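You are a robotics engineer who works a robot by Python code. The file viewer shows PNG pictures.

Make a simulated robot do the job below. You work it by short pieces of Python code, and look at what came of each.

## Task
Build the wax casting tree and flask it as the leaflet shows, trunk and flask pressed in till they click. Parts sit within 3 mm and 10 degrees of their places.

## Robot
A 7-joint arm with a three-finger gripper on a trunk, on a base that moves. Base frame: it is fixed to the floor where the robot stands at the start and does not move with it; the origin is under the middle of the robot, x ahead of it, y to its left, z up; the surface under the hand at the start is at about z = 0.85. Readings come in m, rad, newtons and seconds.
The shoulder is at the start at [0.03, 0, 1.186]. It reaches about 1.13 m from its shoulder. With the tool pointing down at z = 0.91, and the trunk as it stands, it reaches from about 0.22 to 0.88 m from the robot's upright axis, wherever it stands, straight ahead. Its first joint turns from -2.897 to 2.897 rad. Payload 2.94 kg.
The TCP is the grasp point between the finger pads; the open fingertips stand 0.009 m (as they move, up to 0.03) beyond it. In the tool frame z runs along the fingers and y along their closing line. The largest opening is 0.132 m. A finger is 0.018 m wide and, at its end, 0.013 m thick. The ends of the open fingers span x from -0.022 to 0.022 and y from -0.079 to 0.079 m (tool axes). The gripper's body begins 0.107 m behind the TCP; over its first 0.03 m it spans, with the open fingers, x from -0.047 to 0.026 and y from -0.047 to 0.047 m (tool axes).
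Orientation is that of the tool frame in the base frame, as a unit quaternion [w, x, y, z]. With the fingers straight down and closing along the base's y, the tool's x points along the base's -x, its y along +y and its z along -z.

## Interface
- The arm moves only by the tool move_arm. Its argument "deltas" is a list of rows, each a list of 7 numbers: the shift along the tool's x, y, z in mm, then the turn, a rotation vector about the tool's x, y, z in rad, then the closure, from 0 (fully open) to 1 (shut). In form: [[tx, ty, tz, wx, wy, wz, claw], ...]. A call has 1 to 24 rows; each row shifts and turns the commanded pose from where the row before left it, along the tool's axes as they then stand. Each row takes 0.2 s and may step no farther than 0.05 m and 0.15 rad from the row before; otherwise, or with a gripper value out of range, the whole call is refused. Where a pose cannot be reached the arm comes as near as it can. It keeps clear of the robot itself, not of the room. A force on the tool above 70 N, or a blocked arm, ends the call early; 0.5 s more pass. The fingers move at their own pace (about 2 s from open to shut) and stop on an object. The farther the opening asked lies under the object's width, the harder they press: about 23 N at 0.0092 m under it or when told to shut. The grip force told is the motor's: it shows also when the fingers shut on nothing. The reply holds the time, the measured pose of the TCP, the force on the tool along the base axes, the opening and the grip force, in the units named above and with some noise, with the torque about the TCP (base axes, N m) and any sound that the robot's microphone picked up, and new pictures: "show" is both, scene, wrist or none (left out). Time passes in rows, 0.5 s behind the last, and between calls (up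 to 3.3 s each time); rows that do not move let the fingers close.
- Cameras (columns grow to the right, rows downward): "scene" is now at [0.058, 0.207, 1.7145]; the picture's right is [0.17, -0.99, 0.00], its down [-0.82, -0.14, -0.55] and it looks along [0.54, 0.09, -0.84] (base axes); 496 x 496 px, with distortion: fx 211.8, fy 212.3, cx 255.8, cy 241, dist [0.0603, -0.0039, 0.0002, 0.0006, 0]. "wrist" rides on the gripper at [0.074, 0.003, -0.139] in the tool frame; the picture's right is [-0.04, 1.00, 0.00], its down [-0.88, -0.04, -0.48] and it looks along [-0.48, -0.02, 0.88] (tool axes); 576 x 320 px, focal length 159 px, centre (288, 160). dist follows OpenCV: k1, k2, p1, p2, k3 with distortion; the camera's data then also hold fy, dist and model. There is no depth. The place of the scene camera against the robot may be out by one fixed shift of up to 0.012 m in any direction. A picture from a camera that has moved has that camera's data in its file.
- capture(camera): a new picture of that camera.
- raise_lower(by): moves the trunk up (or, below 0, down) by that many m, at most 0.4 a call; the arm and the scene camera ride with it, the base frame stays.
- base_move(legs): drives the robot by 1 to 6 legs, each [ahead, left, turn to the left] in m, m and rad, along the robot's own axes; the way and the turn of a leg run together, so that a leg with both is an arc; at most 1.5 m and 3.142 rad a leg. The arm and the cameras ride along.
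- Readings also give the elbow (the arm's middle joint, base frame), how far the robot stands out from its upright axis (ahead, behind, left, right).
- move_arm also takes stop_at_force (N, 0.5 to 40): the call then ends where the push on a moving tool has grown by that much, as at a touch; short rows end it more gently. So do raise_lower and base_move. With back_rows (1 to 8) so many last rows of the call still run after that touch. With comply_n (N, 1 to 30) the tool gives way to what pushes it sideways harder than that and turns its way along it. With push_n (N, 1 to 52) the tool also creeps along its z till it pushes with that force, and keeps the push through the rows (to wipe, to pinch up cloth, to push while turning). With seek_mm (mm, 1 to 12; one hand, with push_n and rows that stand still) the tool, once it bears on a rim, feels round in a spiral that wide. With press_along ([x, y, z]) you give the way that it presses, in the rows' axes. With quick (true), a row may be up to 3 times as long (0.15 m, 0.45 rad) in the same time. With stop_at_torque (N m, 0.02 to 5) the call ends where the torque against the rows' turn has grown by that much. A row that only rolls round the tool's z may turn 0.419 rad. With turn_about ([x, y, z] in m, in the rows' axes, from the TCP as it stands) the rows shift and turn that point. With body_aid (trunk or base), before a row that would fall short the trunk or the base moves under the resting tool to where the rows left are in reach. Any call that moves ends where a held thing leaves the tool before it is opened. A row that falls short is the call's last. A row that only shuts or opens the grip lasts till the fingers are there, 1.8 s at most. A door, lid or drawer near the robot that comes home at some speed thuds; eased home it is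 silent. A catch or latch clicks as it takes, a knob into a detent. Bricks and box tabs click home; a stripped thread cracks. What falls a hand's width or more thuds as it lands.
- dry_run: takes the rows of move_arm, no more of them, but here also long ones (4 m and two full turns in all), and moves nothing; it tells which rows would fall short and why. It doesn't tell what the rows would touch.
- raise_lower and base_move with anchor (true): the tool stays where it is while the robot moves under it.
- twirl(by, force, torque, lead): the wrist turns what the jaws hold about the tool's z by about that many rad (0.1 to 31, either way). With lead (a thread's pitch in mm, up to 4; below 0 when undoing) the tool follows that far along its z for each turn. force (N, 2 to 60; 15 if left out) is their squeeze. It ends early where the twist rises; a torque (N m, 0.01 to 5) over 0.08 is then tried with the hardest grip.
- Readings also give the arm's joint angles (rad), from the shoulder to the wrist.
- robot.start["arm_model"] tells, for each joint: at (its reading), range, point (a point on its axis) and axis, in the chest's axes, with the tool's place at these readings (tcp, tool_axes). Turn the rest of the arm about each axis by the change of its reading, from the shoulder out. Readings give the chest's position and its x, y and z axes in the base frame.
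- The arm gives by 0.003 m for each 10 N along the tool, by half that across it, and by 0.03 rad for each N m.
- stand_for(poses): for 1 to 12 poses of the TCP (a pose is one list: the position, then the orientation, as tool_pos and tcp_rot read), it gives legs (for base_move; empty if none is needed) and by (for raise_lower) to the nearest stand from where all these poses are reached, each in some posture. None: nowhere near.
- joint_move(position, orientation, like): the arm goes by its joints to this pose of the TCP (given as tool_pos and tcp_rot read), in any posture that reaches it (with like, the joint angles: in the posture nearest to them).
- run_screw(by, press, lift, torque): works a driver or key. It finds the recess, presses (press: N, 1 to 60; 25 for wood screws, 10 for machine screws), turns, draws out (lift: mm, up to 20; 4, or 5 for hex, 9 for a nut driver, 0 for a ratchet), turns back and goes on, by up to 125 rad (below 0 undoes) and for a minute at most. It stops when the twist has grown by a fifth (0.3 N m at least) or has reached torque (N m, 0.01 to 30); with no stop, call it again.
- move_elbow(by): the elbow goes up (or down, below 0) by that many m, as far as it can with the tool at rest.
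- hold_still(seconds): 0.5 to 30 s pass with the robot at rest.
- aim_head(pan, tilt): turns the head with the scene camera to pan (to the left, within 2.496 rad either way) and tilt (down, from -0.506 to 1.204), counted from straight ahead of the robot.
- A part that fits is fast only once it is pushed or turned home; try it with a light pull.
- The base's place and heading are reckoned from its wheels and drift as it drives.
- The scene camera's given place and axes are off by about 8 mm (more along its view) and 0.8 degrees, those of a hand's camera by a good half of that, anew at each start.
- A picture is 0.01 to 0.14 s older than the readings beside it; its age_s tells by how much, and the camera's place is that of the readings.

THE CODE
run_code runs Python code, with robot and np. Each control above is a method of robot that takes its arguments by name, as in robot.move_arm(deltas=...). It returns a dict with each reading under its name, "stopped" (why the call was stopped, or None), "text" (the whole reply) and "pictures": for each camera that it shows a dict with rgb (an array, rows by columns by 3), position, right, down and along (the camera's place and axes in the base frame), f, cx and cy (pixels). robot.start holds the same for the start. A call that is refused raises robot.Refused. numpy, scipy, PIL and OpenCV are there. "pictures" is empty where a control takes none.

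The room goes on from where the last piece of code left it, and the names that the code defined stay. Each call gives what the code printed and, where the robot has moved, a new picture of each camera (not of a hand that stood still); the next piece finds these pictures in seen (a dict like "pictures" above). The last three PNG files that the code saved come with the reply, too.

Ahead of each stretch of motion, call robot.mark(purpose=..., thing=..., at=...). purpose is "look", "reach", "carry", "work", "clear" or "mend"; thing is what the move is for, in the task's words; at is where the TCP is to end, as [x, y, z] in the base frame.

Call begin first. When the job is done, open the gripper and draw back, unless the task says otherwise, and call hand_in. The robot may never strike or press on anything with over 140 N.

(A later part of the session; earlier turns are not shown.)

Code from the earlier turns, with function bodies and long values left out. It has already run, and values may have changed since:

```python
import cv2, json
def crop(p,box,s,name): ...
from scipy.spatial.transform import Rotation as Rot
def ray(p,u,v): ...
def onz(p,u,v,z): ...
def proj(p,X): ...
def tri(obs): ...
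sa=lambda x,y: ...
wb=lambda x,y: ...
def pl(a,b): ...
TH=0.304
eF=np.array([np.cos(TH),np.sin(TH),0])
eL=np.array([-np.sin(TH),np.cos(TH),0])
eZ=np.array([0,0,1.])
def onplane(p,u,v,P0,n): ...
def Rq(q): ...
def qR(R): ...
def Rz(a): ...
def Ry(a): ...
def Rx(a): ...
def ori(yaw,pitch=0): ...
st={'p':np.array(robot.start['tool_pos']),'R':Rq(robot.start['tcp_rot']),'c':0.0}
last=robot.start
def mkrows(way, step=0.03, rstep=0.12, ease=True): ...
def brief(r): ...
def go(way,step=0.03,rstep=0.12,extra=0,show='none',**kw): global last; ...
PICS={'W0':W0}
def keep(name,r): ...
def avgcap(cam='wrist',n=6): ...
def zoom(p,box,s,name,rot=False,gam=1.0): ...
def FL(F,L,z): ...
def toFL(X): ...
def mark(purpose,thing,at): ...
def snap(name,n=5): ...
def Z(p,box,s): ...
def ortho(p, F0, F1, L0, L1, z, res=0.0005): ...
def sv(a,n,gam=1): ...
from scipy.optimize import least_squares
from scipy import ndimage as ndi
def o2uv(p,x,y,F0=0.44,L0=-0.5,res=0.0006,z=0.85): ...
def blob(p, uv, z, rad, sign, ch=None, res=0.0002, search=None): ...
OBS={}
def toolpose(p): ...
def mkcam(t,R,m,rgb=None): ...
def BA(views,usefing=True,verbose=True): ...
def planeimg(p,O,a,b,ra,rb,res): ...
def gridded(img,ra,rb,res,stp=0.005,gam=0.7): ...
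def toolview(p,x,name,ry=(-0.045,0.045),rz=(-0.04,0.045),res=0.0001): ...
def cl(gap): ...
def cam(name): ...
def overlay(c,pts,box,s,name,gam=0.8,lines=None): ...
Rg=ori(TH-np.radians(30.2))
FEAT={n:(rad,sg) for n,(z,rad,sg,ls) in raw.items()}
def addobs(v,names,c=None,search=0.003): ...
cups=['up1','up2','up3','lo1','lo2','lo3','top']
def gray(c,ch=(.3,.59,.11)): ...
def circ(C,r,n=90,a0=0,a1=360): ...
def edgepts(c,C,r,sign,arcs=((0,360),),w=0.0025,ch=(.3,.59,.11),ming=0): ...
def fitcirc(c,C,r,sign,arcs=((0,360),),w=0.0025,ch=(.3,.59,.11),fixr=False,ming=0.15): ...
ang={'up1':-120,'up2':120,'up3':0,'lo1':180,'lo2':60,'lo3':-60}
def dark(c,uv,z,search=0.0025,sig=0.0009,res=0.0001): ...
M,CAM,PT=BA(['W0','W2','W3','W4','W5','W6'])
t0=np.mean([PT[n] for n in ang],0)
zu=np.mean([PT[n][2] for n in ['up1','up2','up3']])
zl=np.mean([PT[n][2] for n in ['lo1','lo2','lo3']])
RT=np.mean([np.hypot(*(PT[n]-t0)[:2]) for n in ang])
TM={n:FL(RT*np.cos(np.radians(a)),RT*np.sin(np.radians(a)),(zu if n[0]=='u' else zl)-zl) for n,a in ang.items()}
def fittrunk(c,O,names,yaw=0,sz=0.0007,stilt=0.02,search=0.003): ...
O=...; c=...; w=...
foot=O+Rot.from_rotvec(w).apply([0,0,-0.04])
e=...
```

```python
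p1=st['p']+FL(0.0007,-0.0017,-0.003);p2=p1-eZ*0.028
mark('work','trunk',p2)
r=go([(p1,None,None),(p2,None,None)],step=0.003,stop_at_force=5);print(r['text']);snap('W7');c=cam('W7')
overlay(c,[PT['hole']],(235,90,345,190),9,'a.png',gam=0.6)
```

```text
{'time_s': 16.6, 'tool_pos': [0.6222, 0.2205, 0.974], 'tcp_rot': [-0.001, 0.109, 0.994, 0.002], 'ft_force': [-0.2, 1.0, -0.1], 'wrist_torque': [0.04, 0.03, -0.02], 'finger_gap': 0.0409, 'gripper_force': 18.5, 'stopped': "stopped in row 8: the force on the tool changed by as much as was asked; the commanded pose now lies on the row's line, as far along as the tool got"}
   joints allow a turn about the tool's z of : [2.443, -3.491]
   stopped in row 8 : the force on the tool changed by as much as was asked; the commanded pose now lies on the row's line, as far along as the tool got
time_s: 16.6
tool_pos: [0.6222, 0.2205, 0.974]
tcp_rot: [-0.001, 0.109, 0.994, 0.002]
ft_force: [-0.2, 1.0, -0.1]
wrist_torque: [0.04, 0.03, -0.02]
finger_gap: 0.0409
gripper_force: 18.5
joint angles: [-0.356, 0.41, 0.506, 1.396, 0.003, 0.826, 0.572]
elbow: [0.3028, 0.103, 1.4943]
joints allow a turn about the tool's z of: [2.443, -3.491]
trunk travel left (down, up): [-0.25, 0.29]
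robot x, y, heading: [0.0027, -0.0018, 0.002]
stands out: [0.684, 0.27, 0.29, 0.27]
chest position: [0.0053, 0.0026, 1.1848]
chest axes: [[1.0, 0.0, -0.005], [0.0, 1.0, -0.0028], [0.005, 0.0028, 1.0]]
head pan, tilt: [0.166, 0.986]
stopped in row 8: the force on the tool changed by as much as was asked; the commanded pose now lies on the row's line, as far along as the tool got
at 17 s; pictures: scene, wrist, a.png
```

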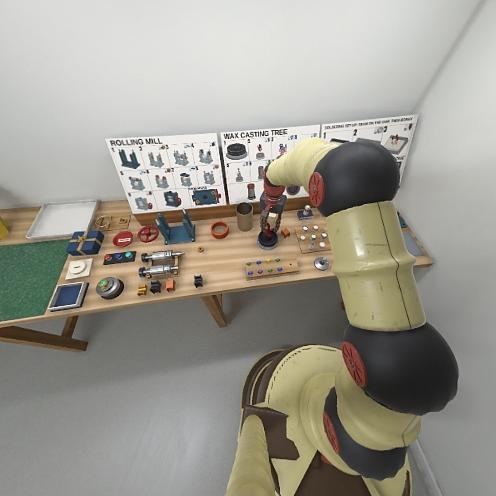

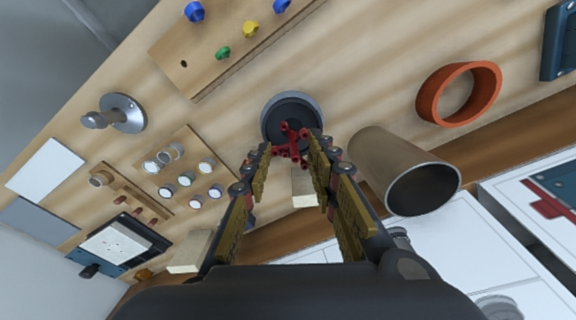

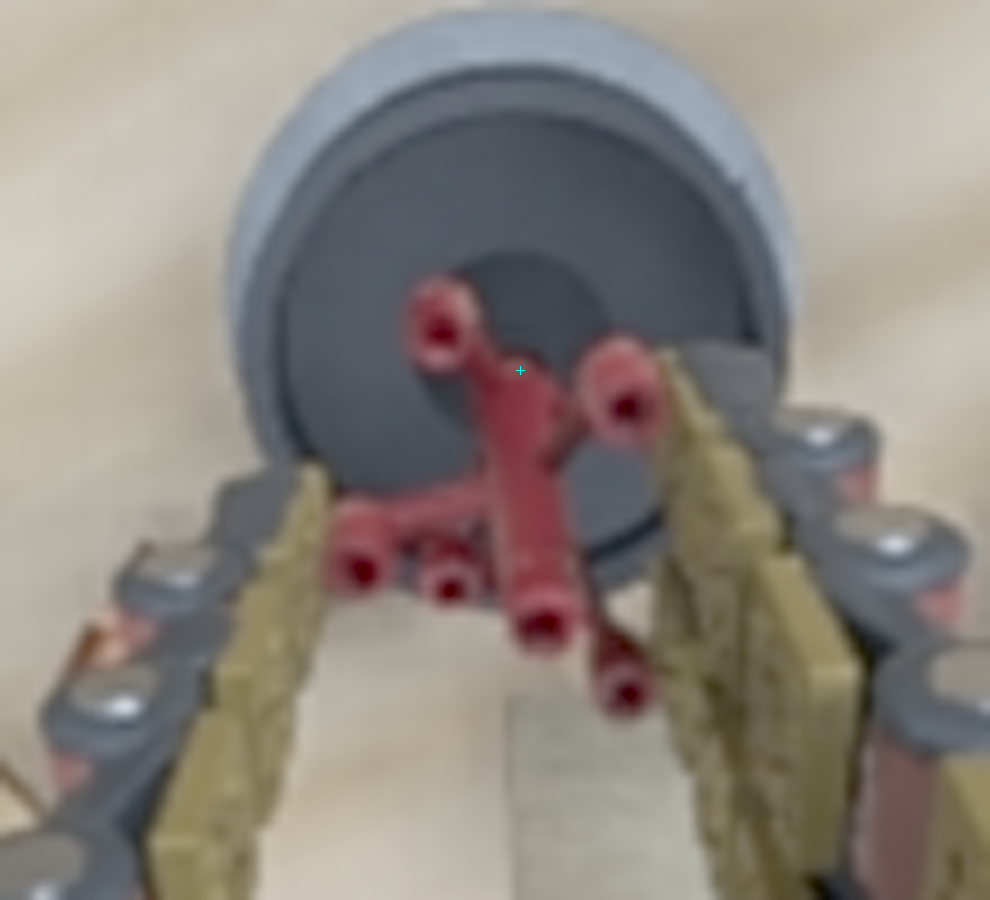

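```python
c=cam('W7');O=c['t']+c['R']@np.array([0,0.0055,0.0508])
O,w,e=fittrunk(c,O,['up1','up2','up3','lo1','lo3','top']);print(toFL(O),w,e.ravel(), c['R'].T@(O-c['t']))
foot=O+Rot.from_rotvec(w).apply([0,0,-0.04]);print('foot',toFL(foot))
C,rr,e,n=fitcirc(c,FL(0.6615,0.0305,0.8765),0.0402,1,((-100,-65),(-15,10),(90,300)));print(toFL(C),rr,e,n)
C,rr,e,n=fitcirc(CAM['W6'],FL(0.6615,0.0305,0.8765),0.0402,1,((-100,-65),(-15,10),(90,300)));print(toFL(C),rr,e,n)
print(toFL(c['t']),toFL(p1),toFL(CAM['W6']['t']),toFL(PICS['W6']['cp']))
ra=(-0.07,0.17);rb=(0.47,0.56)
sv(gridded(ortho(CAM['W6'],*rb,*ra,0.864,0.0002),ra,rb,0.0002,0.01,gam=0.8),'a.png')
ra=(0.0,0.06);rb=(0.63,0.69)
sv(gridded(ortho(c,*rb,*ra,0.885,0.0001),ra,rb,0.0001,0.005,gam=0.5),'b.png')
```

```text
[0.6626 0.0296 0.9233] [-0.0086  0.0043 -0.0019] [-0.5381 -0.1017  0.0622  0.0212 -0.212  -0.0454 -0.0509  0.3381  0.3654 -0.1854  0.3132  0.0016] [0.0001 0.0055 0.0506]
foot [0.6624 0.0294 0.8833]
[0.6623 0.029  0.8765] 0.040219725398434686 0.19811995523620965 86
[0.6609 0.0298 0.8765] 0.04024076946495466 0.20227068379112534 91
[0.66   0.0248 0.974 ] [0.6601 0.0246 0.983 ] [0.6579 0.0275 0.987 ] [0.6594 0.0263 0.986 ]
at 17 s; pictures: a.png, b.png
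```

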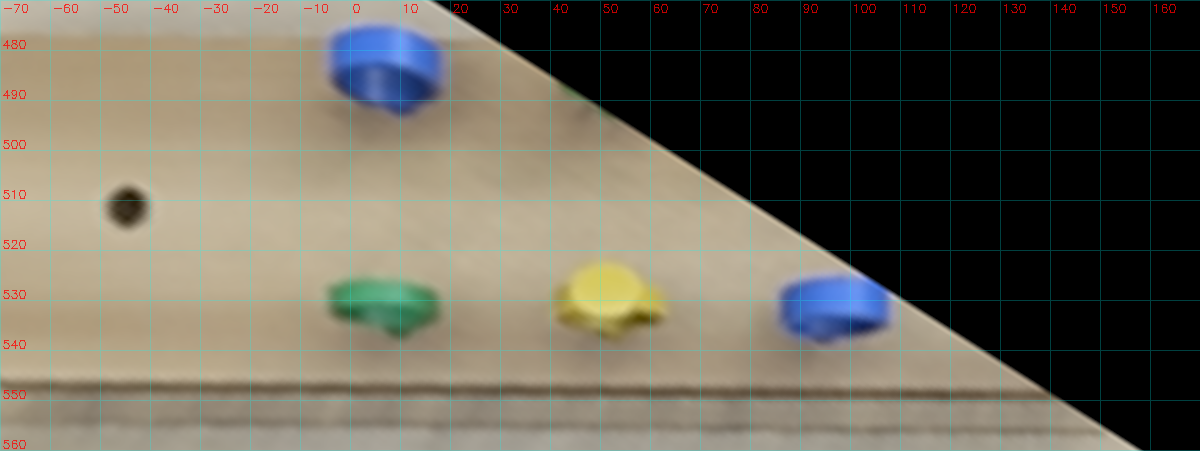

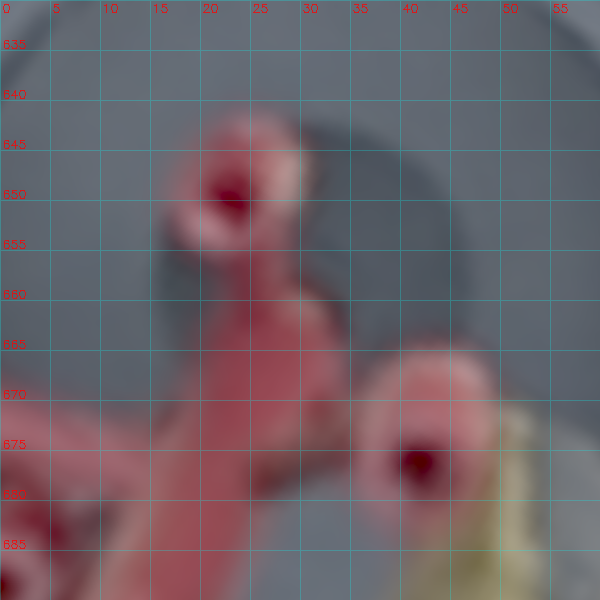

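```python
def sync(r,xy=True):
    global last;last=r
    if xy: st['p']=np.array(r['tool_pos'])
    else: st['p']=np.array([st['p'][0],st['p'][1],r['tool_pos'][2]])
st['R']=Rg;st['p']=np.array([p1[0],p1[1],0.974])
mark('work','trunk',st['p']-eZ*0.012)
r=robot.move_arm(deltas=[[0]*6+[st['c']]]*3,push_n=18,seek_mm=2.5);sync(r);print(r['text']);snap('W8');c=cam('W8')
overlay(c,[PT['hole']],(235,90,345,190),9,'a.png',gam=0.6)
```

```text
time_s: 20.0
tool_pos: [0.6206, 0.2219, 0.9611]
tcp_rot: [-0.003, 0.112, 0.994, 0.003]
ft_force: [-1.0, -1.2, 0.2]
mean force: [-2.31, 0.58, 7.66]
wrist_torque: [0.03, -0.05, -0.02]
finger_gap: 0.0409
gripper_force: 19.2
joint angles: [-0.354, 0.424, 0.517, 1.393, 0.01, 0.805, 0.569]
elbow: [0.3079, 0.1051, 1.4871]
joints allow a turn about the tool's z of: [2.443, -3.491]
the tool went since the first touch: [-0.0007, 0.0001, -0.013]
trunk travel left (down, up): [-0.25, 0.29]
robot x, y, heading: [0.0027, -0.0018, 0.002]
stands out: [0.684, 0.27, 0.289, 0.27]
chest position: [0.005, 0.0024, 1.1847]
chest axes: [[1.0, 0.0, -0.0047], [0.0, 1.0, -0.0026], [0.0047, 0.0026, 1.0]]
head pan, tilt: [0.166, 0.986]
heard: snap
stopped in row 3: it sank and bears again, or is held from two sides; the commanded pose is now the measured one
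at 20 s; pictures: scene, wrist, a.png
```

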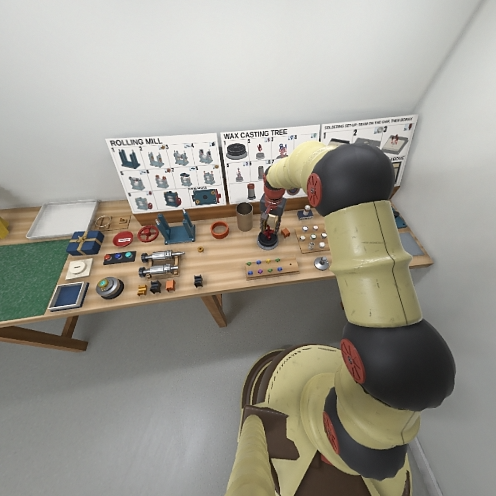

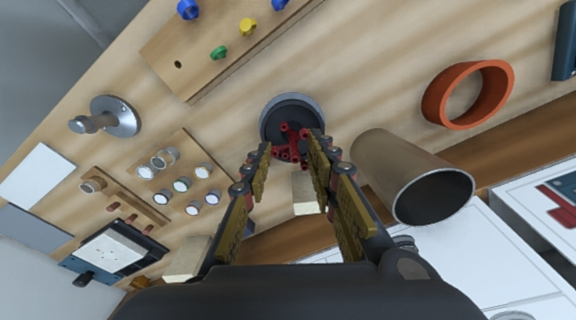

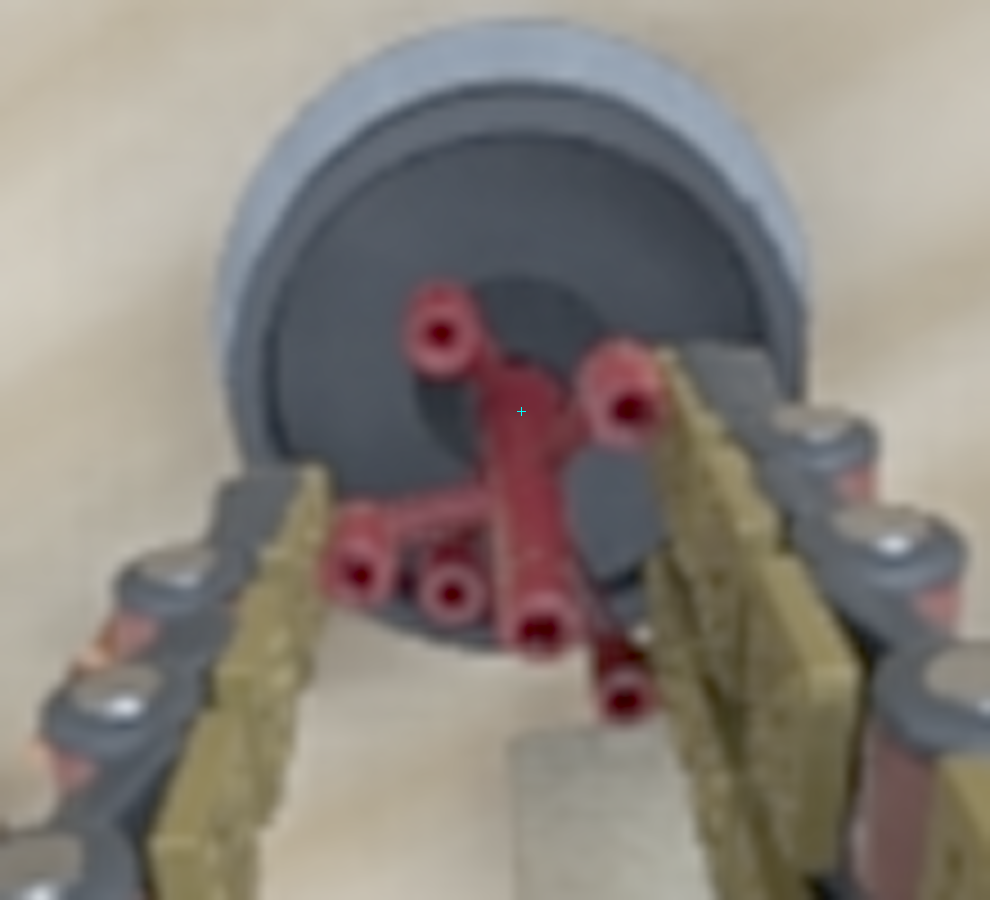

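```python
st['R']=toolpose(PICS['W8'])[1];st['p']=toolpose(PICS['W8'])[0]
mark('work','trunk',st['p']+eZ*0.001)
r=go([(st['p']+eZ*0.0012,None,None)],extra=3);print(r['text'])
```

```text
{'time_s': 20.9, 'tool_pos': [0.6206, 0.2218, 0.9611], 'tcp_rot': [-0.004, 0.11, 0.994, 0.003], 'ft_force': [-1.2, 0.2, -3.1], 'wrist_torque': [0.1, 0.02, 0.09], 'finger_gap': 0.0409, 'gripper_force': 18.1, 'stopped': None}
   mean force : [-0.71, 0.45, -2.61]
   joints allow a turn about the tool's z of : [2.443, -3.491]
time_s: 20.9
tool_pos: [0.6206, 0.2218, 0.9611]
tcp_rot: [-0.004, 0.11, 0.994, 0.003]
ft_force: [-1.2, 0.2, -3.1]
mean force: [-0.71, 0.45, -2.61]
wrist_torque: [0.1, 0.02, 0.09]
finger_gap: 0.0409
gripper_force: 18.1
joint angles: [-0.353, 0.422, 0.517, 1.395, 0.012, 0.805, 0.565]
elbow: [0.3067, 0.1034, 1.4887]
joints allow a turn about the tool's z of: [2.443, -3.491]
trunk travel left (down, up): [-0.25, 0.29]
robot x, y, heading: [0.0027, -0.0018, 0.002]
stands out: [0.685, 0.27, 0.29, 0.27]
chest position: [0.0063, 0.0044, 1.1858]
chest axes: [[1.0, 0.0, -0.0054], [0.0, 1.0, -0.0029], [0.0054, 0.0029, 1.0]]
head pan, tilt: [0.166, 0.986]
at 21 s; pictures: scene, wrist
```

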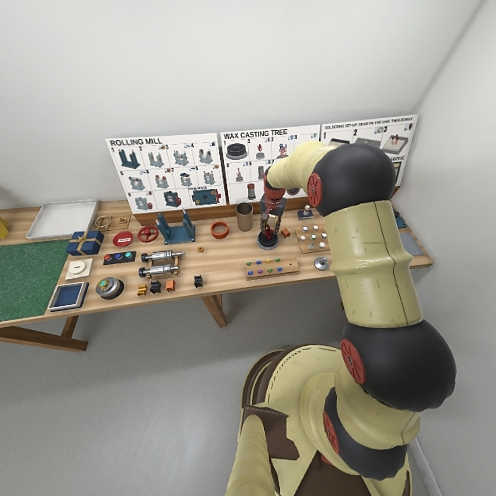

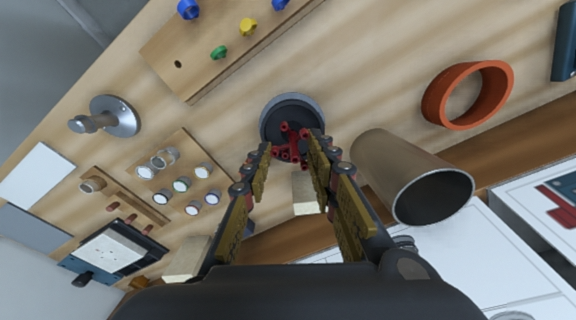

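```python
for v in ['W7','W8']: addobs(v,['j1','j2','j3','j4','j5','yel'])
FEAT['rhole']=(0.003,-1);PT['rhole']=FL(0.5128,-0.0432,0.866)
for v in ['W6','W7','W8']: addobs(v,['rhole'])
VS=['W0','W2','W3','W4','W5','W6','W7','W8']
M,CAM,PT=BA(VS,verbose=False);print(M,toFL(PT['rhole']),toFL(PT['hole']))
def colmap(c,col):
    a=np.asarray(c['rgb'],np.float32);R,G,B=a[...,0],a[...,1],a[...,2];s=R+G+B+30
    return {'blue':(B-R)/s,'green':(G-R)/s,'purple':(B-G)/s}[col]
def ringmask(c,box,C,Rr,ro,w,ri,ss=3,stem=None):
    # Rr columns: ring axis, side, up
    u,v=np.meshgrid((np.arange(box[0]*ss,box[2]*ss)+.5)/ss-.5,(np.arange(box[1]*ss,box[3]*ss)+.5)/ss-.5)
    d=((u-c['cx'])/c['f'])[...,None]*c['right']+((v-c['cy'])/c['f'])[...,None]*c['down']+c['along']
    d=d/np.linalg.norm(d,axis=-1,keepdims=True)@Rr;o=(c['position']-C)@Rr
    D=np.linalg.norm(o);ts=D+np.arange(-0.014,0.024,0.0007)
    P=(o+d[...,None,:]*ts[:,None]).astype(np.float32)
    rr=np.hypot(P[...,1],P[...,2]);sd=np.maximum(np.maximum(rr-ro,ri-rr),np.abs(P[...,0])-w/2)
    for (rs,z0,z1) in (stem or []):
        sd=np.minimum(sd,np.maximum(np.hypot(P[...,0],P[...,1])-rs,np.maximum(P[...,2]-z1,z0-P[...,2])))
    m=np.clip(0.5-sd.min(-1)/0.0005,0,1).astype(np.float32)
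    return cv2.resize(ndi.gaussian_filter(m,0.6*ss),(box[2]-box[0],box[3]-box[1]),interpolation=cv2.INTER_AREA)
def ringdata(c,C,col,h=0.016):
    uv=proj(c,C+np.array([[a,b,d] for a in(-h,h) for b in(-h,h) for d in(-h,h)]))
    box=[int(max(0,uv[:,0].min())),int(max(0,uv[:,1].min())),int(min(576,uv[:,0].max()+1)),int(min(320,uv[:,1].max()+1))]
    m=colmap(c,col)[box[1]:box[3],box[0]:box[2]];lo=np.median(m);hi=np.percentile(m[m>lo+0.5*(m.max()-lo)],35)
    return box,np.clip((m-lo)/(hi-lo),0,1)
RFL=np.stack([eF,eL,eZ],1)
def fitring(views,C0,col,ro,w,free=True,head=None):
    vs=[v for v in views if (lambda uv:8<uv[0]<568 and 8<uv[1]<312)(proj(CAM[v],C0)[0])]
    dat={v:ringdata(CAM[v],C0,col) for v in vs}
    def f(x,ret=False):
        r_,w_=(ro+x[4]/1e3,w+x[5]/1e3) if free else (ro,w)
        stem=[(0.003,-r_-0.004,-r_+0.001)]+(head or [])
        ms=[ringmask(CAM[v],dat[v][0],C0+RFL@x[:3]/1e3,Rz(x[3]/10)@RFL,r_,w_,r_-0.002,2,stem) for v in vs]
        return np.concatenate([(m-dat[v][1]).ravel() for m,v in zip(ms,vs)])
    from scipy.optimize import approx_fprime
    x=np.zeros(6 if free else 4)
    for it in range(7):
        r0=f(x);J=np.stack([(f(x+0.3*e)-r0)/0.3 for e in np.eye(len(x))],1);dx=-np.linalg.lstsq(J,r0,rcond=None)[0];x+=np.clip(1.3*dx,-2,2)
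        if np.abs(dx).max()<0.03:break
    return C0+RFL@x[:3]/1e3,x[3]/10,x[4:],np.sqrt(np.mean(r0**2)),vs
import time;t_=time.time()
C,yw,d,e,vs=fitring(VS[1:],FL(0.492,0.011,0.88),'blue',0.0105,0.007);print(toFL(C),yw,d,e,vs,time.time()-t_)
C,yw,d,e,vs=fitring(VS[1:],FL(0.536,0.094,0.88),'blue',0.0105,0.007);print(toFL(C),yw,d,e,vs)
C,yw,d,e,vs=fitring(['W2','W4','W6','W7','W8'],FL(0.535,0.011,0.88),'green',0.0105,0.004);print(toFL(C),yw,d,e,vs)
```

```text
[-0.0013 -0.0015  0.0043  0.0011  0.0089  0.0011 -0.0006 -0.5843 -0.4442] [ 0.5136 -0.041   0.8719] [0.6619 0.0303 0.885 ]
[0.4916 0.0112 0.8824] -0.02413745326921344 [-0.474  -0.0473] 0.0631641 ['W2', 'W3', 'W4', 'W5', 'W6', 'W7', 'W8'] 3.427271604537964
[0.5364 0.094  0.8818] -0.020332551933825015 [-0.6622 -0.514 ] 0.057829116 ['W2', 'W3', 'W4', 'W5', 'W6']
[0.5354 0.0107 0.8821] -0.03095914572477341 [-0.8965  0.1878] 0.057932362 ['W2', 'W4', 'W6', 'W7', 'W8']
at 21 s; pictures: none, as the robot has not moved
```

```python
RINGS={}
for n,col,F,L,w,vs in [('b1','blue',0.4916,0.0112,0.0068,VS[1:]),('b2','blue',0.5364,0.094,0.0068,VS[1:6]),('b3','blue',0.493,0.136,0.0068,VS[1:5]),('g1','green',0.5354,0.0107,0.004,['W2','W4','W6','W7','W8']),('g2','green',0.492,0.0525,0.004,VS[1:5]),('g3','green',0.537,0.135,0.004,VS[1:5])]:
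    C,yw,d,e,vs=fitring(vs,FL(F,L,0.882),col,0.0099,w,free=False);RINGS[n]=C;print(n,toFL(C),yw,e)
def oriD(psi): return ori(TH+np.radians(psi))
def slerp(R0,R1,t): return R0@Rot.from_rotvec(Rot.from_matrix(R0.T@R1).as_rotvec()*t).as_matrix()
def lerp(a,b,t,z): p=a+(b-a)*t;p=p.copy();p[2]=z;return p
p0=st['p'].copy();R0=st['R'].copy();R1=oriD(-91);p1=RINGS['b1'].copy();p1[2]=0.930
mark('clear','trunk',p0+eZ*0.036)
r=go([(None,None,cl(0.052)),(p0+eZ*0.036,None,None)],step=0.02);snap('W9')
mark('reach','blue ring',p1)
r=go([(lerp(p0,p1,0.1,1.002),slerp(R0,R1,0.1),None),(lerp(p0,p1,0.4,0.998),slerp(R0,R1,0.42),cl(0.018)),(lerp(p0,p1,0.92,0.952),R1,None),(p1,R1,None)],extra=1);snap('W10');c=cam('W10')
overlay(c,[RINGS['b1']],(235,90,345,190),9,'a.png',gam=0.7)
overlay(c,None,(370,90,480,190),9,'b.png',gam=0.7)
overlay(cam('W9'),None,(235,80,345,180),9,'c.png',gam=0.7)
```

```text
b1 [0.4916 0.0112 0.8824] -0.017389892414212228 0.06286701
b2 [0.5364 0.094  0.8817] -0.030200595688074827 0.05852059
b3 [0.4929 0.1362 0.8815] -0.05224185651168227 0.049146168
g1 [0.5354 0.0106 0.882 ] -0.029953186819329857 0.05937744
g2 [0.4919 0.0524 0.8826] -0.03846574907656759 0.043412518
g3 [0.5371 0.1362 0.8805] -0.0257215634919703 0.05699089
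{'time_s': 22.6, 'tool_pos': [0.6208, 0.2205, 0.9967], 'tcp_rot': [-0.004, 0.11, 0.994, 0.003], 'ft_force': [-0.5, 0.4, -0.2], 'wrist_torque': [0.01, -0.01, -0.01], 'finger_gap': 0.052, 'gripper_force': 0.0, 'stopped': None}
   joints allow a turn about the tool's z of : [2.443, -3.491]
{'time_s': 25.2, 'tool_pos': [0.4654, 0.1567, 0.9259], 'tcp_rot': [0.002, 0.598, 0.801, 0.001], 'ft_force': [-0.2, -1.2, -0.4], 'wrist_torque': [0.02, 0.0, -0.03], 'finger_gap': 0.018, 'gripper_force': 0.0, 'stopped': None}
   joints allow a turn about the tool's z of : [1.222, -4.538]
at 25 s; pictures: scene, wrist, a.png, b.png, c.png
```

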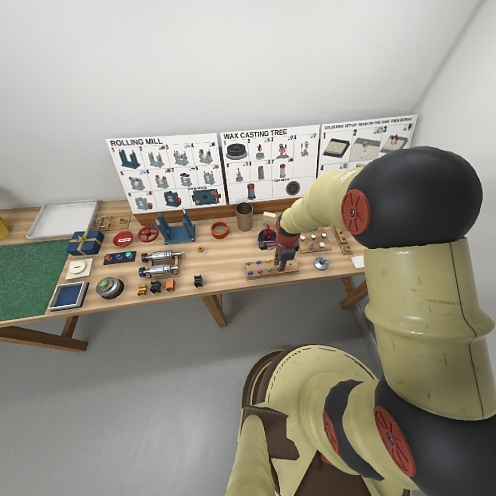

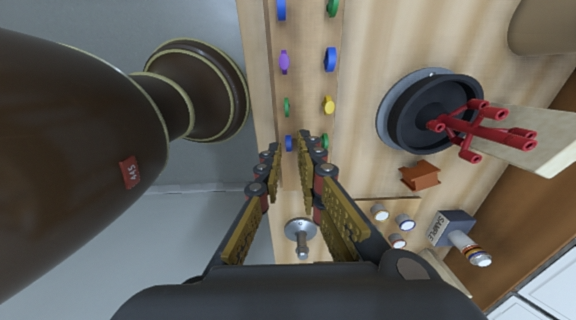

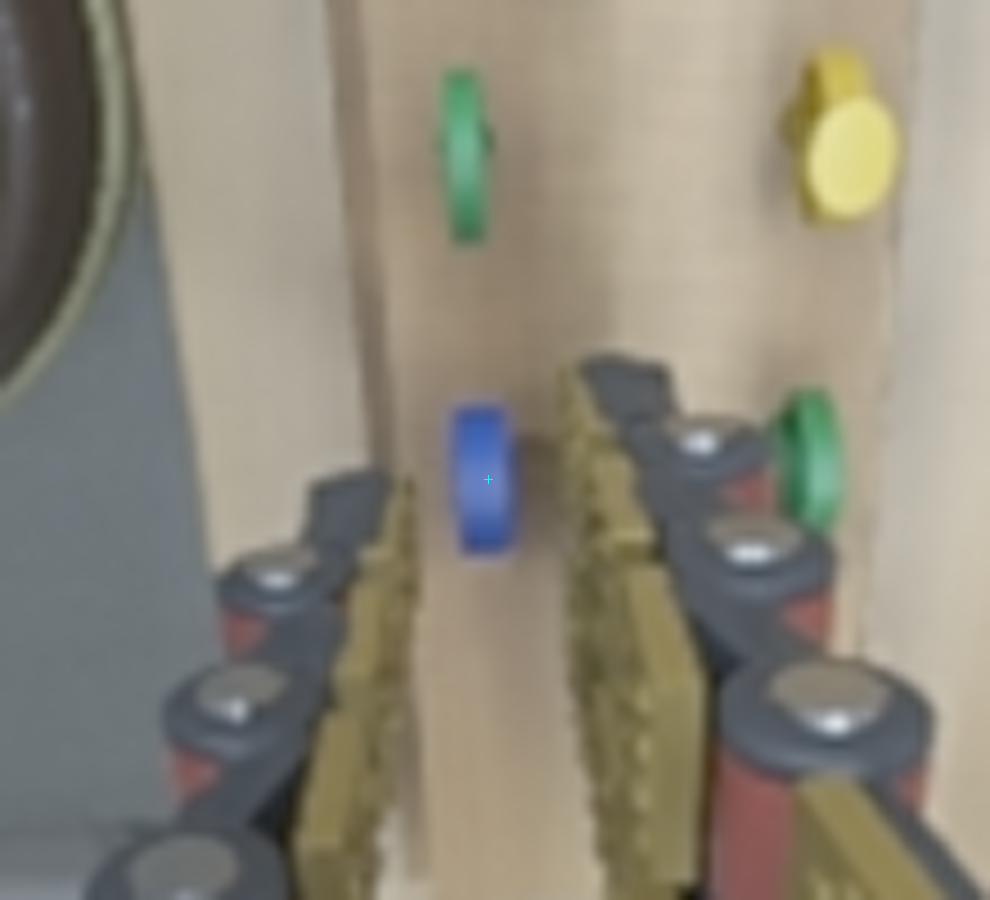

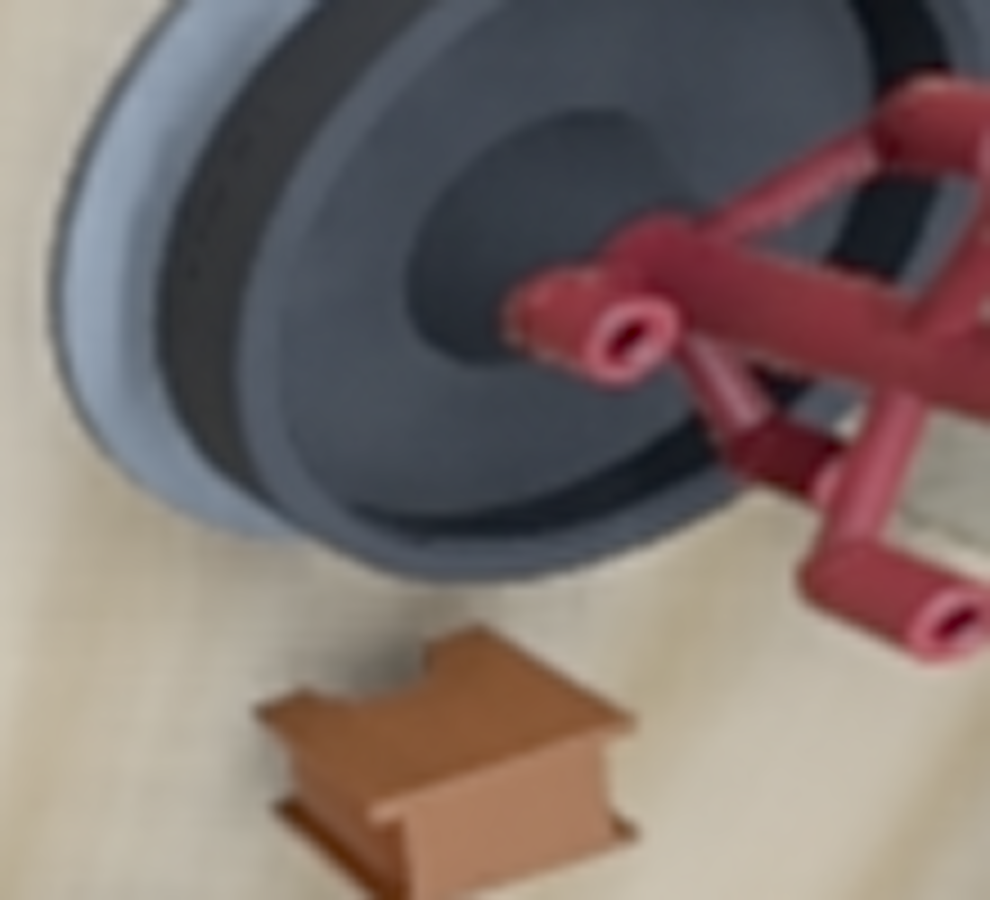

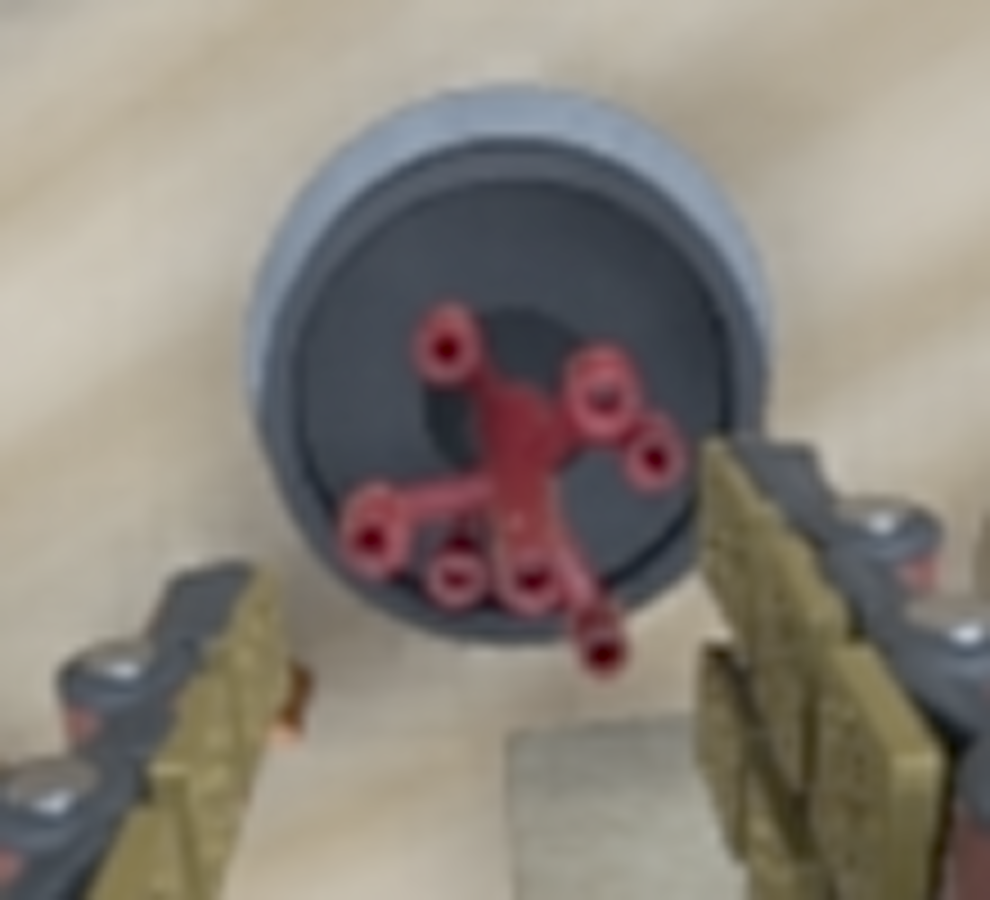

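```python
print(last['text']);print(toolpose(PICS['W10'])[0],st['p'])
O=FL(0.6615,0.030,0.911)
for n in cups: PT['T'+n]=O+TM[n];FEAT['T'+n]=(0.002,-1)
def addcups(v,names,c=None,search=0.003):
    c=c or CAM.get(v) or cam(v)
    for n in names: OBS.setdefault('T'+n,{})[v]=dark(c,proj(c,PT['T'+n])[0],PT['T'+n][2],search=search)
addcups('W9',cups);addcups('W8',['up1','up2','up3','lo1','lo3','top'])
addobs('W9',['j1','j2','j3','j4','j5','yel','rhole']);addobs('W10',['yel','j3','j4'])
overlay(cam('W10'),[PT['T'+n] for n in cups],(420,85,545,175),10,'a.png',gam=0.7)
toolview(PICS['W10'],0.008,'b.png');toolview(PICS['W10'],0.021,'c.png')
```

```text
time_s: 25.2
tool_pos: [0.4654, 0.1567, 0.9259]
tcp_rot: [0.002, 0.598, 0.801, 0.001]
ft_force: [-0.2, -1.2, -0.4]
wrist_torque: [0.02, 0.0, -0.03]
finger_gap: 0.018
gripper_force: 0.0
joint angles: [-0.346, 0.106, 0.696, 1.813, -0.002, 0.517, 1.63]
elbow: [0.23, 0.0734, 1.5334]
joints allow a turn about the tool's z of: [1.222, -4.538]
trunk travel left (down, up): [-0.25, 0.29]
robot x, y, heading: [0.0027, -0.0018, 0.002]
stands out: [0.527, 0.27, 0.289, 0.27]
chest position: [0.0051, 0.0021, 1.1852]
chest axes: [[1.0, 0.0, -0.004], [0.0, 1.0, -0.0021], [0.004, 0.0021, 1.0]]
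head pan, tilt: [0.166, 0.986]
[0.4655 0.1571 0.9267] [0.4657 0.1578 0.93  ]
at 25 s; pictures: a.png, b.png, c.png
```

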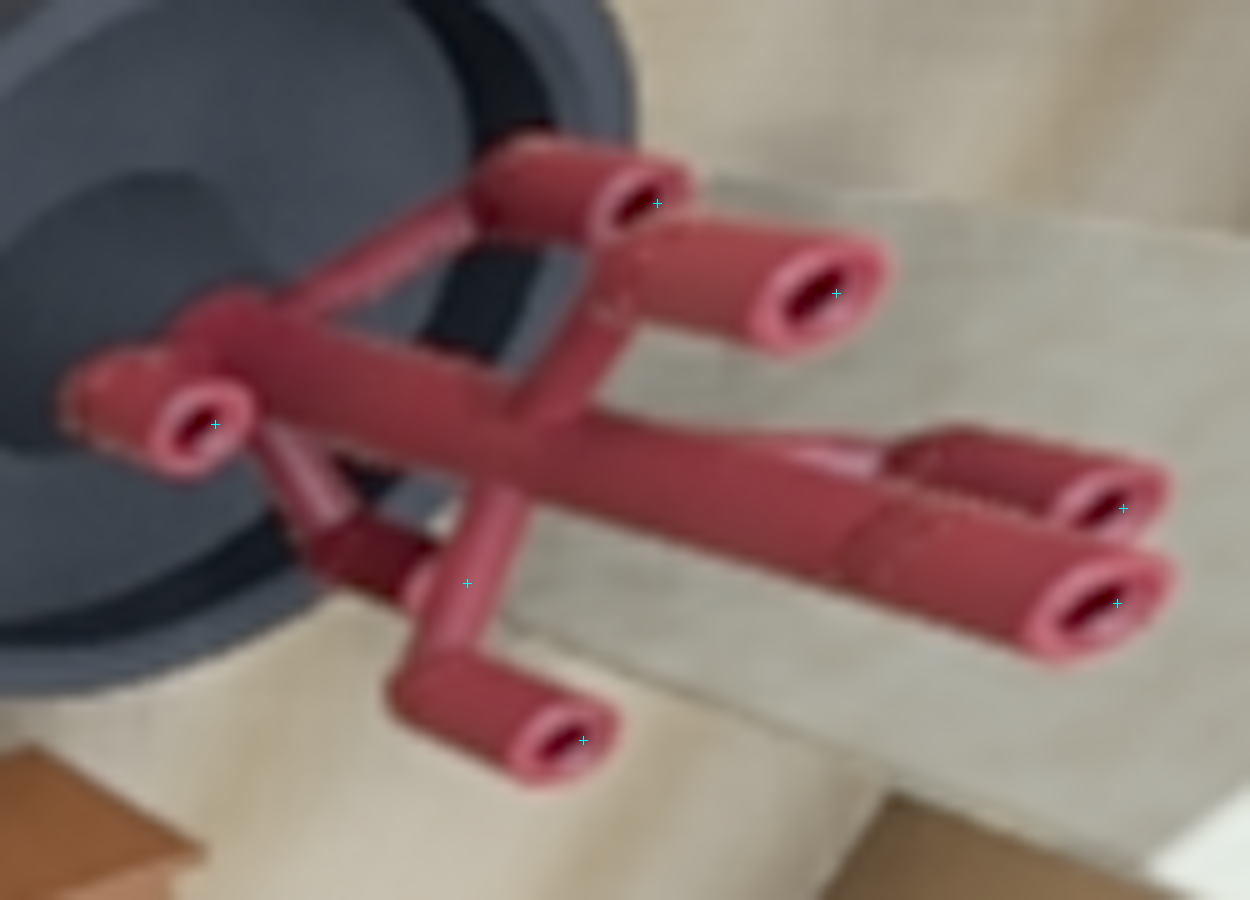

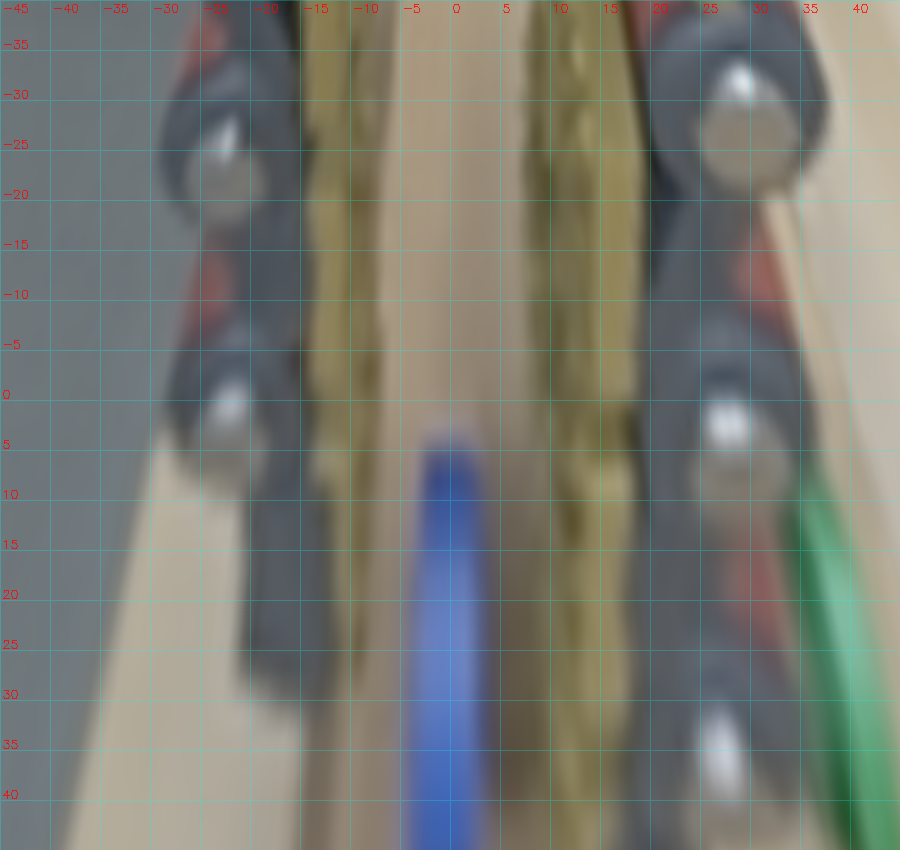

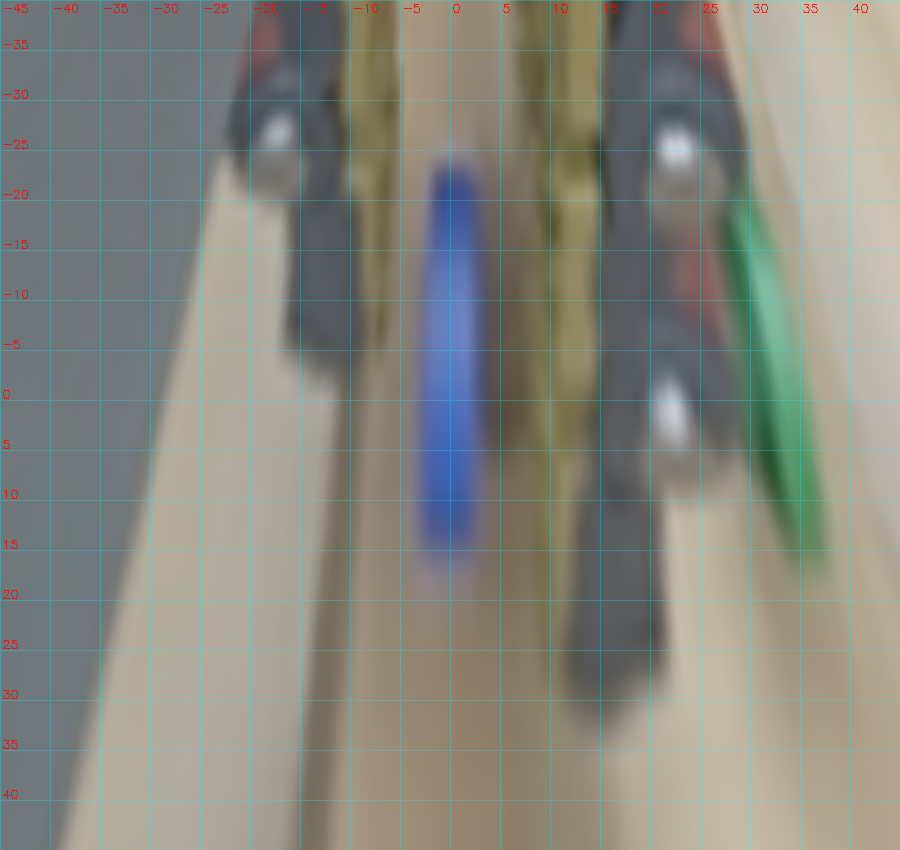

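```python
z_=Z(None,(420,85),10)
for n,a in dict(lo1=(203,425),lo2=(641,205),up2=(818,293),up3=(1110,506),top=(1098,603),up1=(565,741)).items(): OBS['T'+n]['W10']=np.array(z_(*a)[1:])
def ringuv(c,C0,col,ro=0.0099,w=None,yaw=-0.02,Rr=None):
    # ring centre's pixel by silhouette fit in one view (shift across the line of sight only)
    w=w or {'blue':0.0068,'green':0.004}[col]
    box,m=ringdata(c,C0,col);Rr=Rz(yaw)@RFL if Rr is None else Rr;stem=[(0.003,-ro-0.004,-ro+0.001)]
    f=lambda x:(ringmask(c,box,C0+Rr@np.r_[x,0]/1e3,Rr,ro,w,ro-0.002,2,stem)-m).ravel()
    x=np.zeros(2)
    for it in range(10):
        r0=f(x);J=np.stack([(f(x+0.3*e)-r0)/0.3 for e in np.eye(2)],1);dx=-np.linalg.lstsq(J,r0,rcond=None)[0];x+=np.clip(1.2*dx,-2,2)
        if np.abs(dx).max()<0.02:break
    C=C0+Rr@np.r_[x,0]/1e3
    return proj(c,C)[0],C,float(np.sqrt(np.mean(r0**2)))
COL={'b':'blue','g':'green'}
def addrings(v,names,c=None):
    c=c or CAM.get(v) or cam(v)
    for n in names:
        uv=proj(c,RINGS[n])[0]
        if not(14<uv[0]<562 and 14<uv[1]<306): continue
        uv,C,e=ringuv(c,RINGS[n],COL[n[0]])
        if e<0.1: OBS.setdefault(n,{})[v]=uv
        else: print('skip',v,n,e)
for v in VS[1:]+['W9','W10']:
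    addrings(v,[n for n in RINGS if not(n=='g1' and v in('W3','W5','W10'))])
VS+=['W9','W10']
M,CAM,PT=BA(VS)
c=CAM['W10'];print(c['R'].T@(PT['b1']-c['t'])*1000,toFL(c['t']))
```

```text
skip W4 g1 0.11934482306241989
skip W10 b1 0.12129585444927216
rms 0.614630799408063 mount [-0.0013 -0.0017  0.0036  0.0007  0.0112  0.0002 -0.0003 -0.6053 -0.491 ] sd [0.0006 0.0003 0.0013 0.0018 0.0026 0.0016 0.0023 0.2486 0.2674]
s 0.012822849696932181 [[  7.7963  66.4926   8.0205]
 [  8.5308  68.2677 -15.1257]
 [  8.4459  67.8856 -22.4588]
 [  8.3389  68.4376 -41.9763]
 [  8.6023  68.6895 -48.4282]
 [  8.7527  68.8683 -67.83  ]]
[[ 0.3318  0.4503 -0.0421 -0.3408 -0.7763  0.3074]
 [ 0.2701 -0.6285 -0.062  -0.7179 -0.3753 -0.7589]
 [-0.3259 -0.3442  0.1081  0.561   0.5324 -0.1988]
 [ 0.233   0.047   0.369   0.006  -0.5066  0.9259]
 [-0.2388  0.1052  0.0126  0.5337  0.4638 -0.606 ]
 [ 0.0074  0.0747 -0.198   0.4529 -0.4399 -0.3647]
 [-1.1136  0.2612 -0.0191  0.5736  0.7779 -0.1239]
 [ 0.0117 -0.5142 -0.6552 -0.79   -0.6536 -0.1301]
 [ 0.233   0.2161  0.7243 -0.3255  0.3019  1.5246]
 [ 0.2445  0.2194 -0.1909  0.8085  0.0511 -0.2249]]
up1 [ 0.5017 -0.0618  0.9227] [0.4522 0.401  1.4916] [0.14, 0.07, 0.12, 0.11]
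up2 [ 0.5018 -0.0244  0.9231] [0.4315 0.3288 1.5055] [0.05, 0.04, 0.3, 0.22]
up3 [ 0.5342 -0.0434  0.9236] [0.496  0.3474 1.5185] [0.32, 0.13, 0.06, 0.1]
lo1 [ 0.4911 -0.043   0.8906] [0.4539 0.3988 1.6063] [0.08, 0.07, 0.09, 0.15]
lo2 [ 0.5233 -0.0248  0.8909] [0.4896 0.3587 1.643 ] [0.48, 0.1, 0.11, 0.07]
lo3 [ 0.523  -0.0619  0.8916] [0.5154 0.4277 1.6392] [0.23, 0.17, 0.06, 0.09]
top [ 0.5126 -0.0429  0.9392] [0.4485 0.3461 1.4662] [0.26, 0.13, 0.42, 0.14]
hole [0.661  0.0306 0.8859] [0.97   0.5616 1.723 ] [0.08, 0.11, 0.09, 0.06]
nut [0.6543 0.3478 0.8597] [0.8994 2.528  2.4584] [0.12, 0.16, 0.11]
j1 [ 0.5881 -0.2087  0.8736] [0.66   0.928  1.6448] [0.81, 0.42, 0.39, 0.31, 0.1, 0.31, 0.22]
j2 [ 0.6374 -0.2365  0.8724] [0.7729 0.8845 1.6363] [0.16, 0.19, 0.16, 0.13, 0.24, 0.04, 0.09, 0.06]
j3 [ 0.6378 -0.1847  0.8723] [0.6835 0.6991 1.5481] [0.19, 0.07, 0.06, 0.06, 0.05, 0.13, 0.21, 0.02, 0.17, 0.71]
j4 [ 0.6384 -0.1329  0.8717] [0.6393 0.607  1.524 ] [0.2, 0.08, 0.18, 0.12, 0.1, 0.14, 0.12, 0.24, 0.46]
j5 [ 0.6877 -0.2111  0.8721] [0.8491 0.8037 1.6368] [0.09, 0.1, 0.07, 0.02, 0.06, 0.04, 0.13, 0.06, 0.04]
paper1 [ 0.4599 -0.3229  0.8525] [0.7835 1.6991 1.9778] [0.26, 0.09, 0.22]
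paper2 [ 0.5155 -0.3227  0.8534] [0.9103 1.6334 1.9892] [0.19, 0.03, 0.13]
brd1 [ 0.5303 -0.2963  0.8511] [0.909  1.4848 1.9863] [0.2, 0.05, 0.07]
yel [0.5352 0.0524 0.8942] [0.4182 0.2895 1.3943] [0.31, 0.29, 0.51, 0.69, 0.32, 0.12, 0.23, 0.17, 0.3, 0.7]
rhole [ 0.5138 -0.0402  0.8745] [1.2143 2.9159 5.7694] [0.06, 0.07, 0.23, 0.39]
Tup1 [0.6496 0.012  0.9434] [0.6375 0.3284 1.4385] [0.53, 0.47, 0.03]
Tup2 [0.6499 0.0493 0.9433] [0.5902 0.3165 1.4363] [0.1, 0.16, 0.16]
Tup3 [0.6819 0.0306 0.9436] [0.7653 0.3449 1.4726] [0.18, 0.4, 0.37]
Tlo1 [0.6381 0.031  0.9126] [0.5791 0.3234 1.4773] [0.1, 0.11, 0.04]
Tlo2 [0.6706 0.0493 0.912 ] [0.8003 0.3778 1.5502] [0.19, 0.1]
Tlo3 [0.6716 0.0111 0.91  ] [2.8475 0.931  6.6255] [0.01, 0.01]
Ttop [0.6607 0.0304 0.9593] [0.646  0.3088 1.4212] [0.07, 0.2, 0.09]
b1 [0.491  0.0111 0.8828] [0.432  0.3206 1.4183] [0.19, 0.15, 0.16, 0.16, 0.14, 0.21]
b2 [0.5362 0.0947 0.8815] [0.4683 0.4363 1.5354] [0.34, 0.13, 0.16, 0.07, 0.1]
b3 [0.4923 0.1368 0.8821] [0.5117 0.7167 1.6731] [0.11, 0.14, 0.09, 0.04]
g1 [0.535  0.0109 0.8831] [0.4593 0.4391 1.8067] [0.17, 0.02, 0.11, 0.04, 0.05]
g2 [0.4915 0.0532 0.8818] [0.4399 0.3477 1.4835] [0.24, 0.12, 0.14, 0.14, 0.2]
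g3 [0.5364 0.1366 0.8815] [0.515  0.836  1.7283] [0.26, 0.18, 0.07, 0.11]
[ 0.4197 -0.7213 43.6921] [0.4915 0.0107 0.9265]
at 25 s; pictures: none, as the robot has not moved
```

```python
pg=st['p']+st['R']@np.array([0.0003,-0.0006,0.0100])
mark('reach','blue ring',pg)
r=go([(pg,None,None),(None,None,1.0)],step=0.005,extra=2);snap('W11');c=cam('W11')
overlay(c,[PT['b1']],(255,110,325,180),14,'a.png',gam=0.7)
print(toFL(c['t']),toFL(st['p']))
```

```text
{'time_s': 27.6, 'tool_pos': [0.466, 0.1563, 0.9179], 'tcp_rot': [0.001, 0.598, 0.802, 0.001], 'ft_force': [0.0, 0.0, 0.0], 'wrist_torque': [0.0, 0.02, -0.01], 'finger_gap': 0.0067, 'gripper_force': 22.8, 'stopped': None}
   mean force : [0.03, -0.14, 0.05]
   joints allow a turn about the tool's z of : [1.222, -4.538]
[0.492  0.0093 0.918 ] [0.491  0.0115 0.92  ]
at 28 s; pictures: scene, wrist, a.png
```

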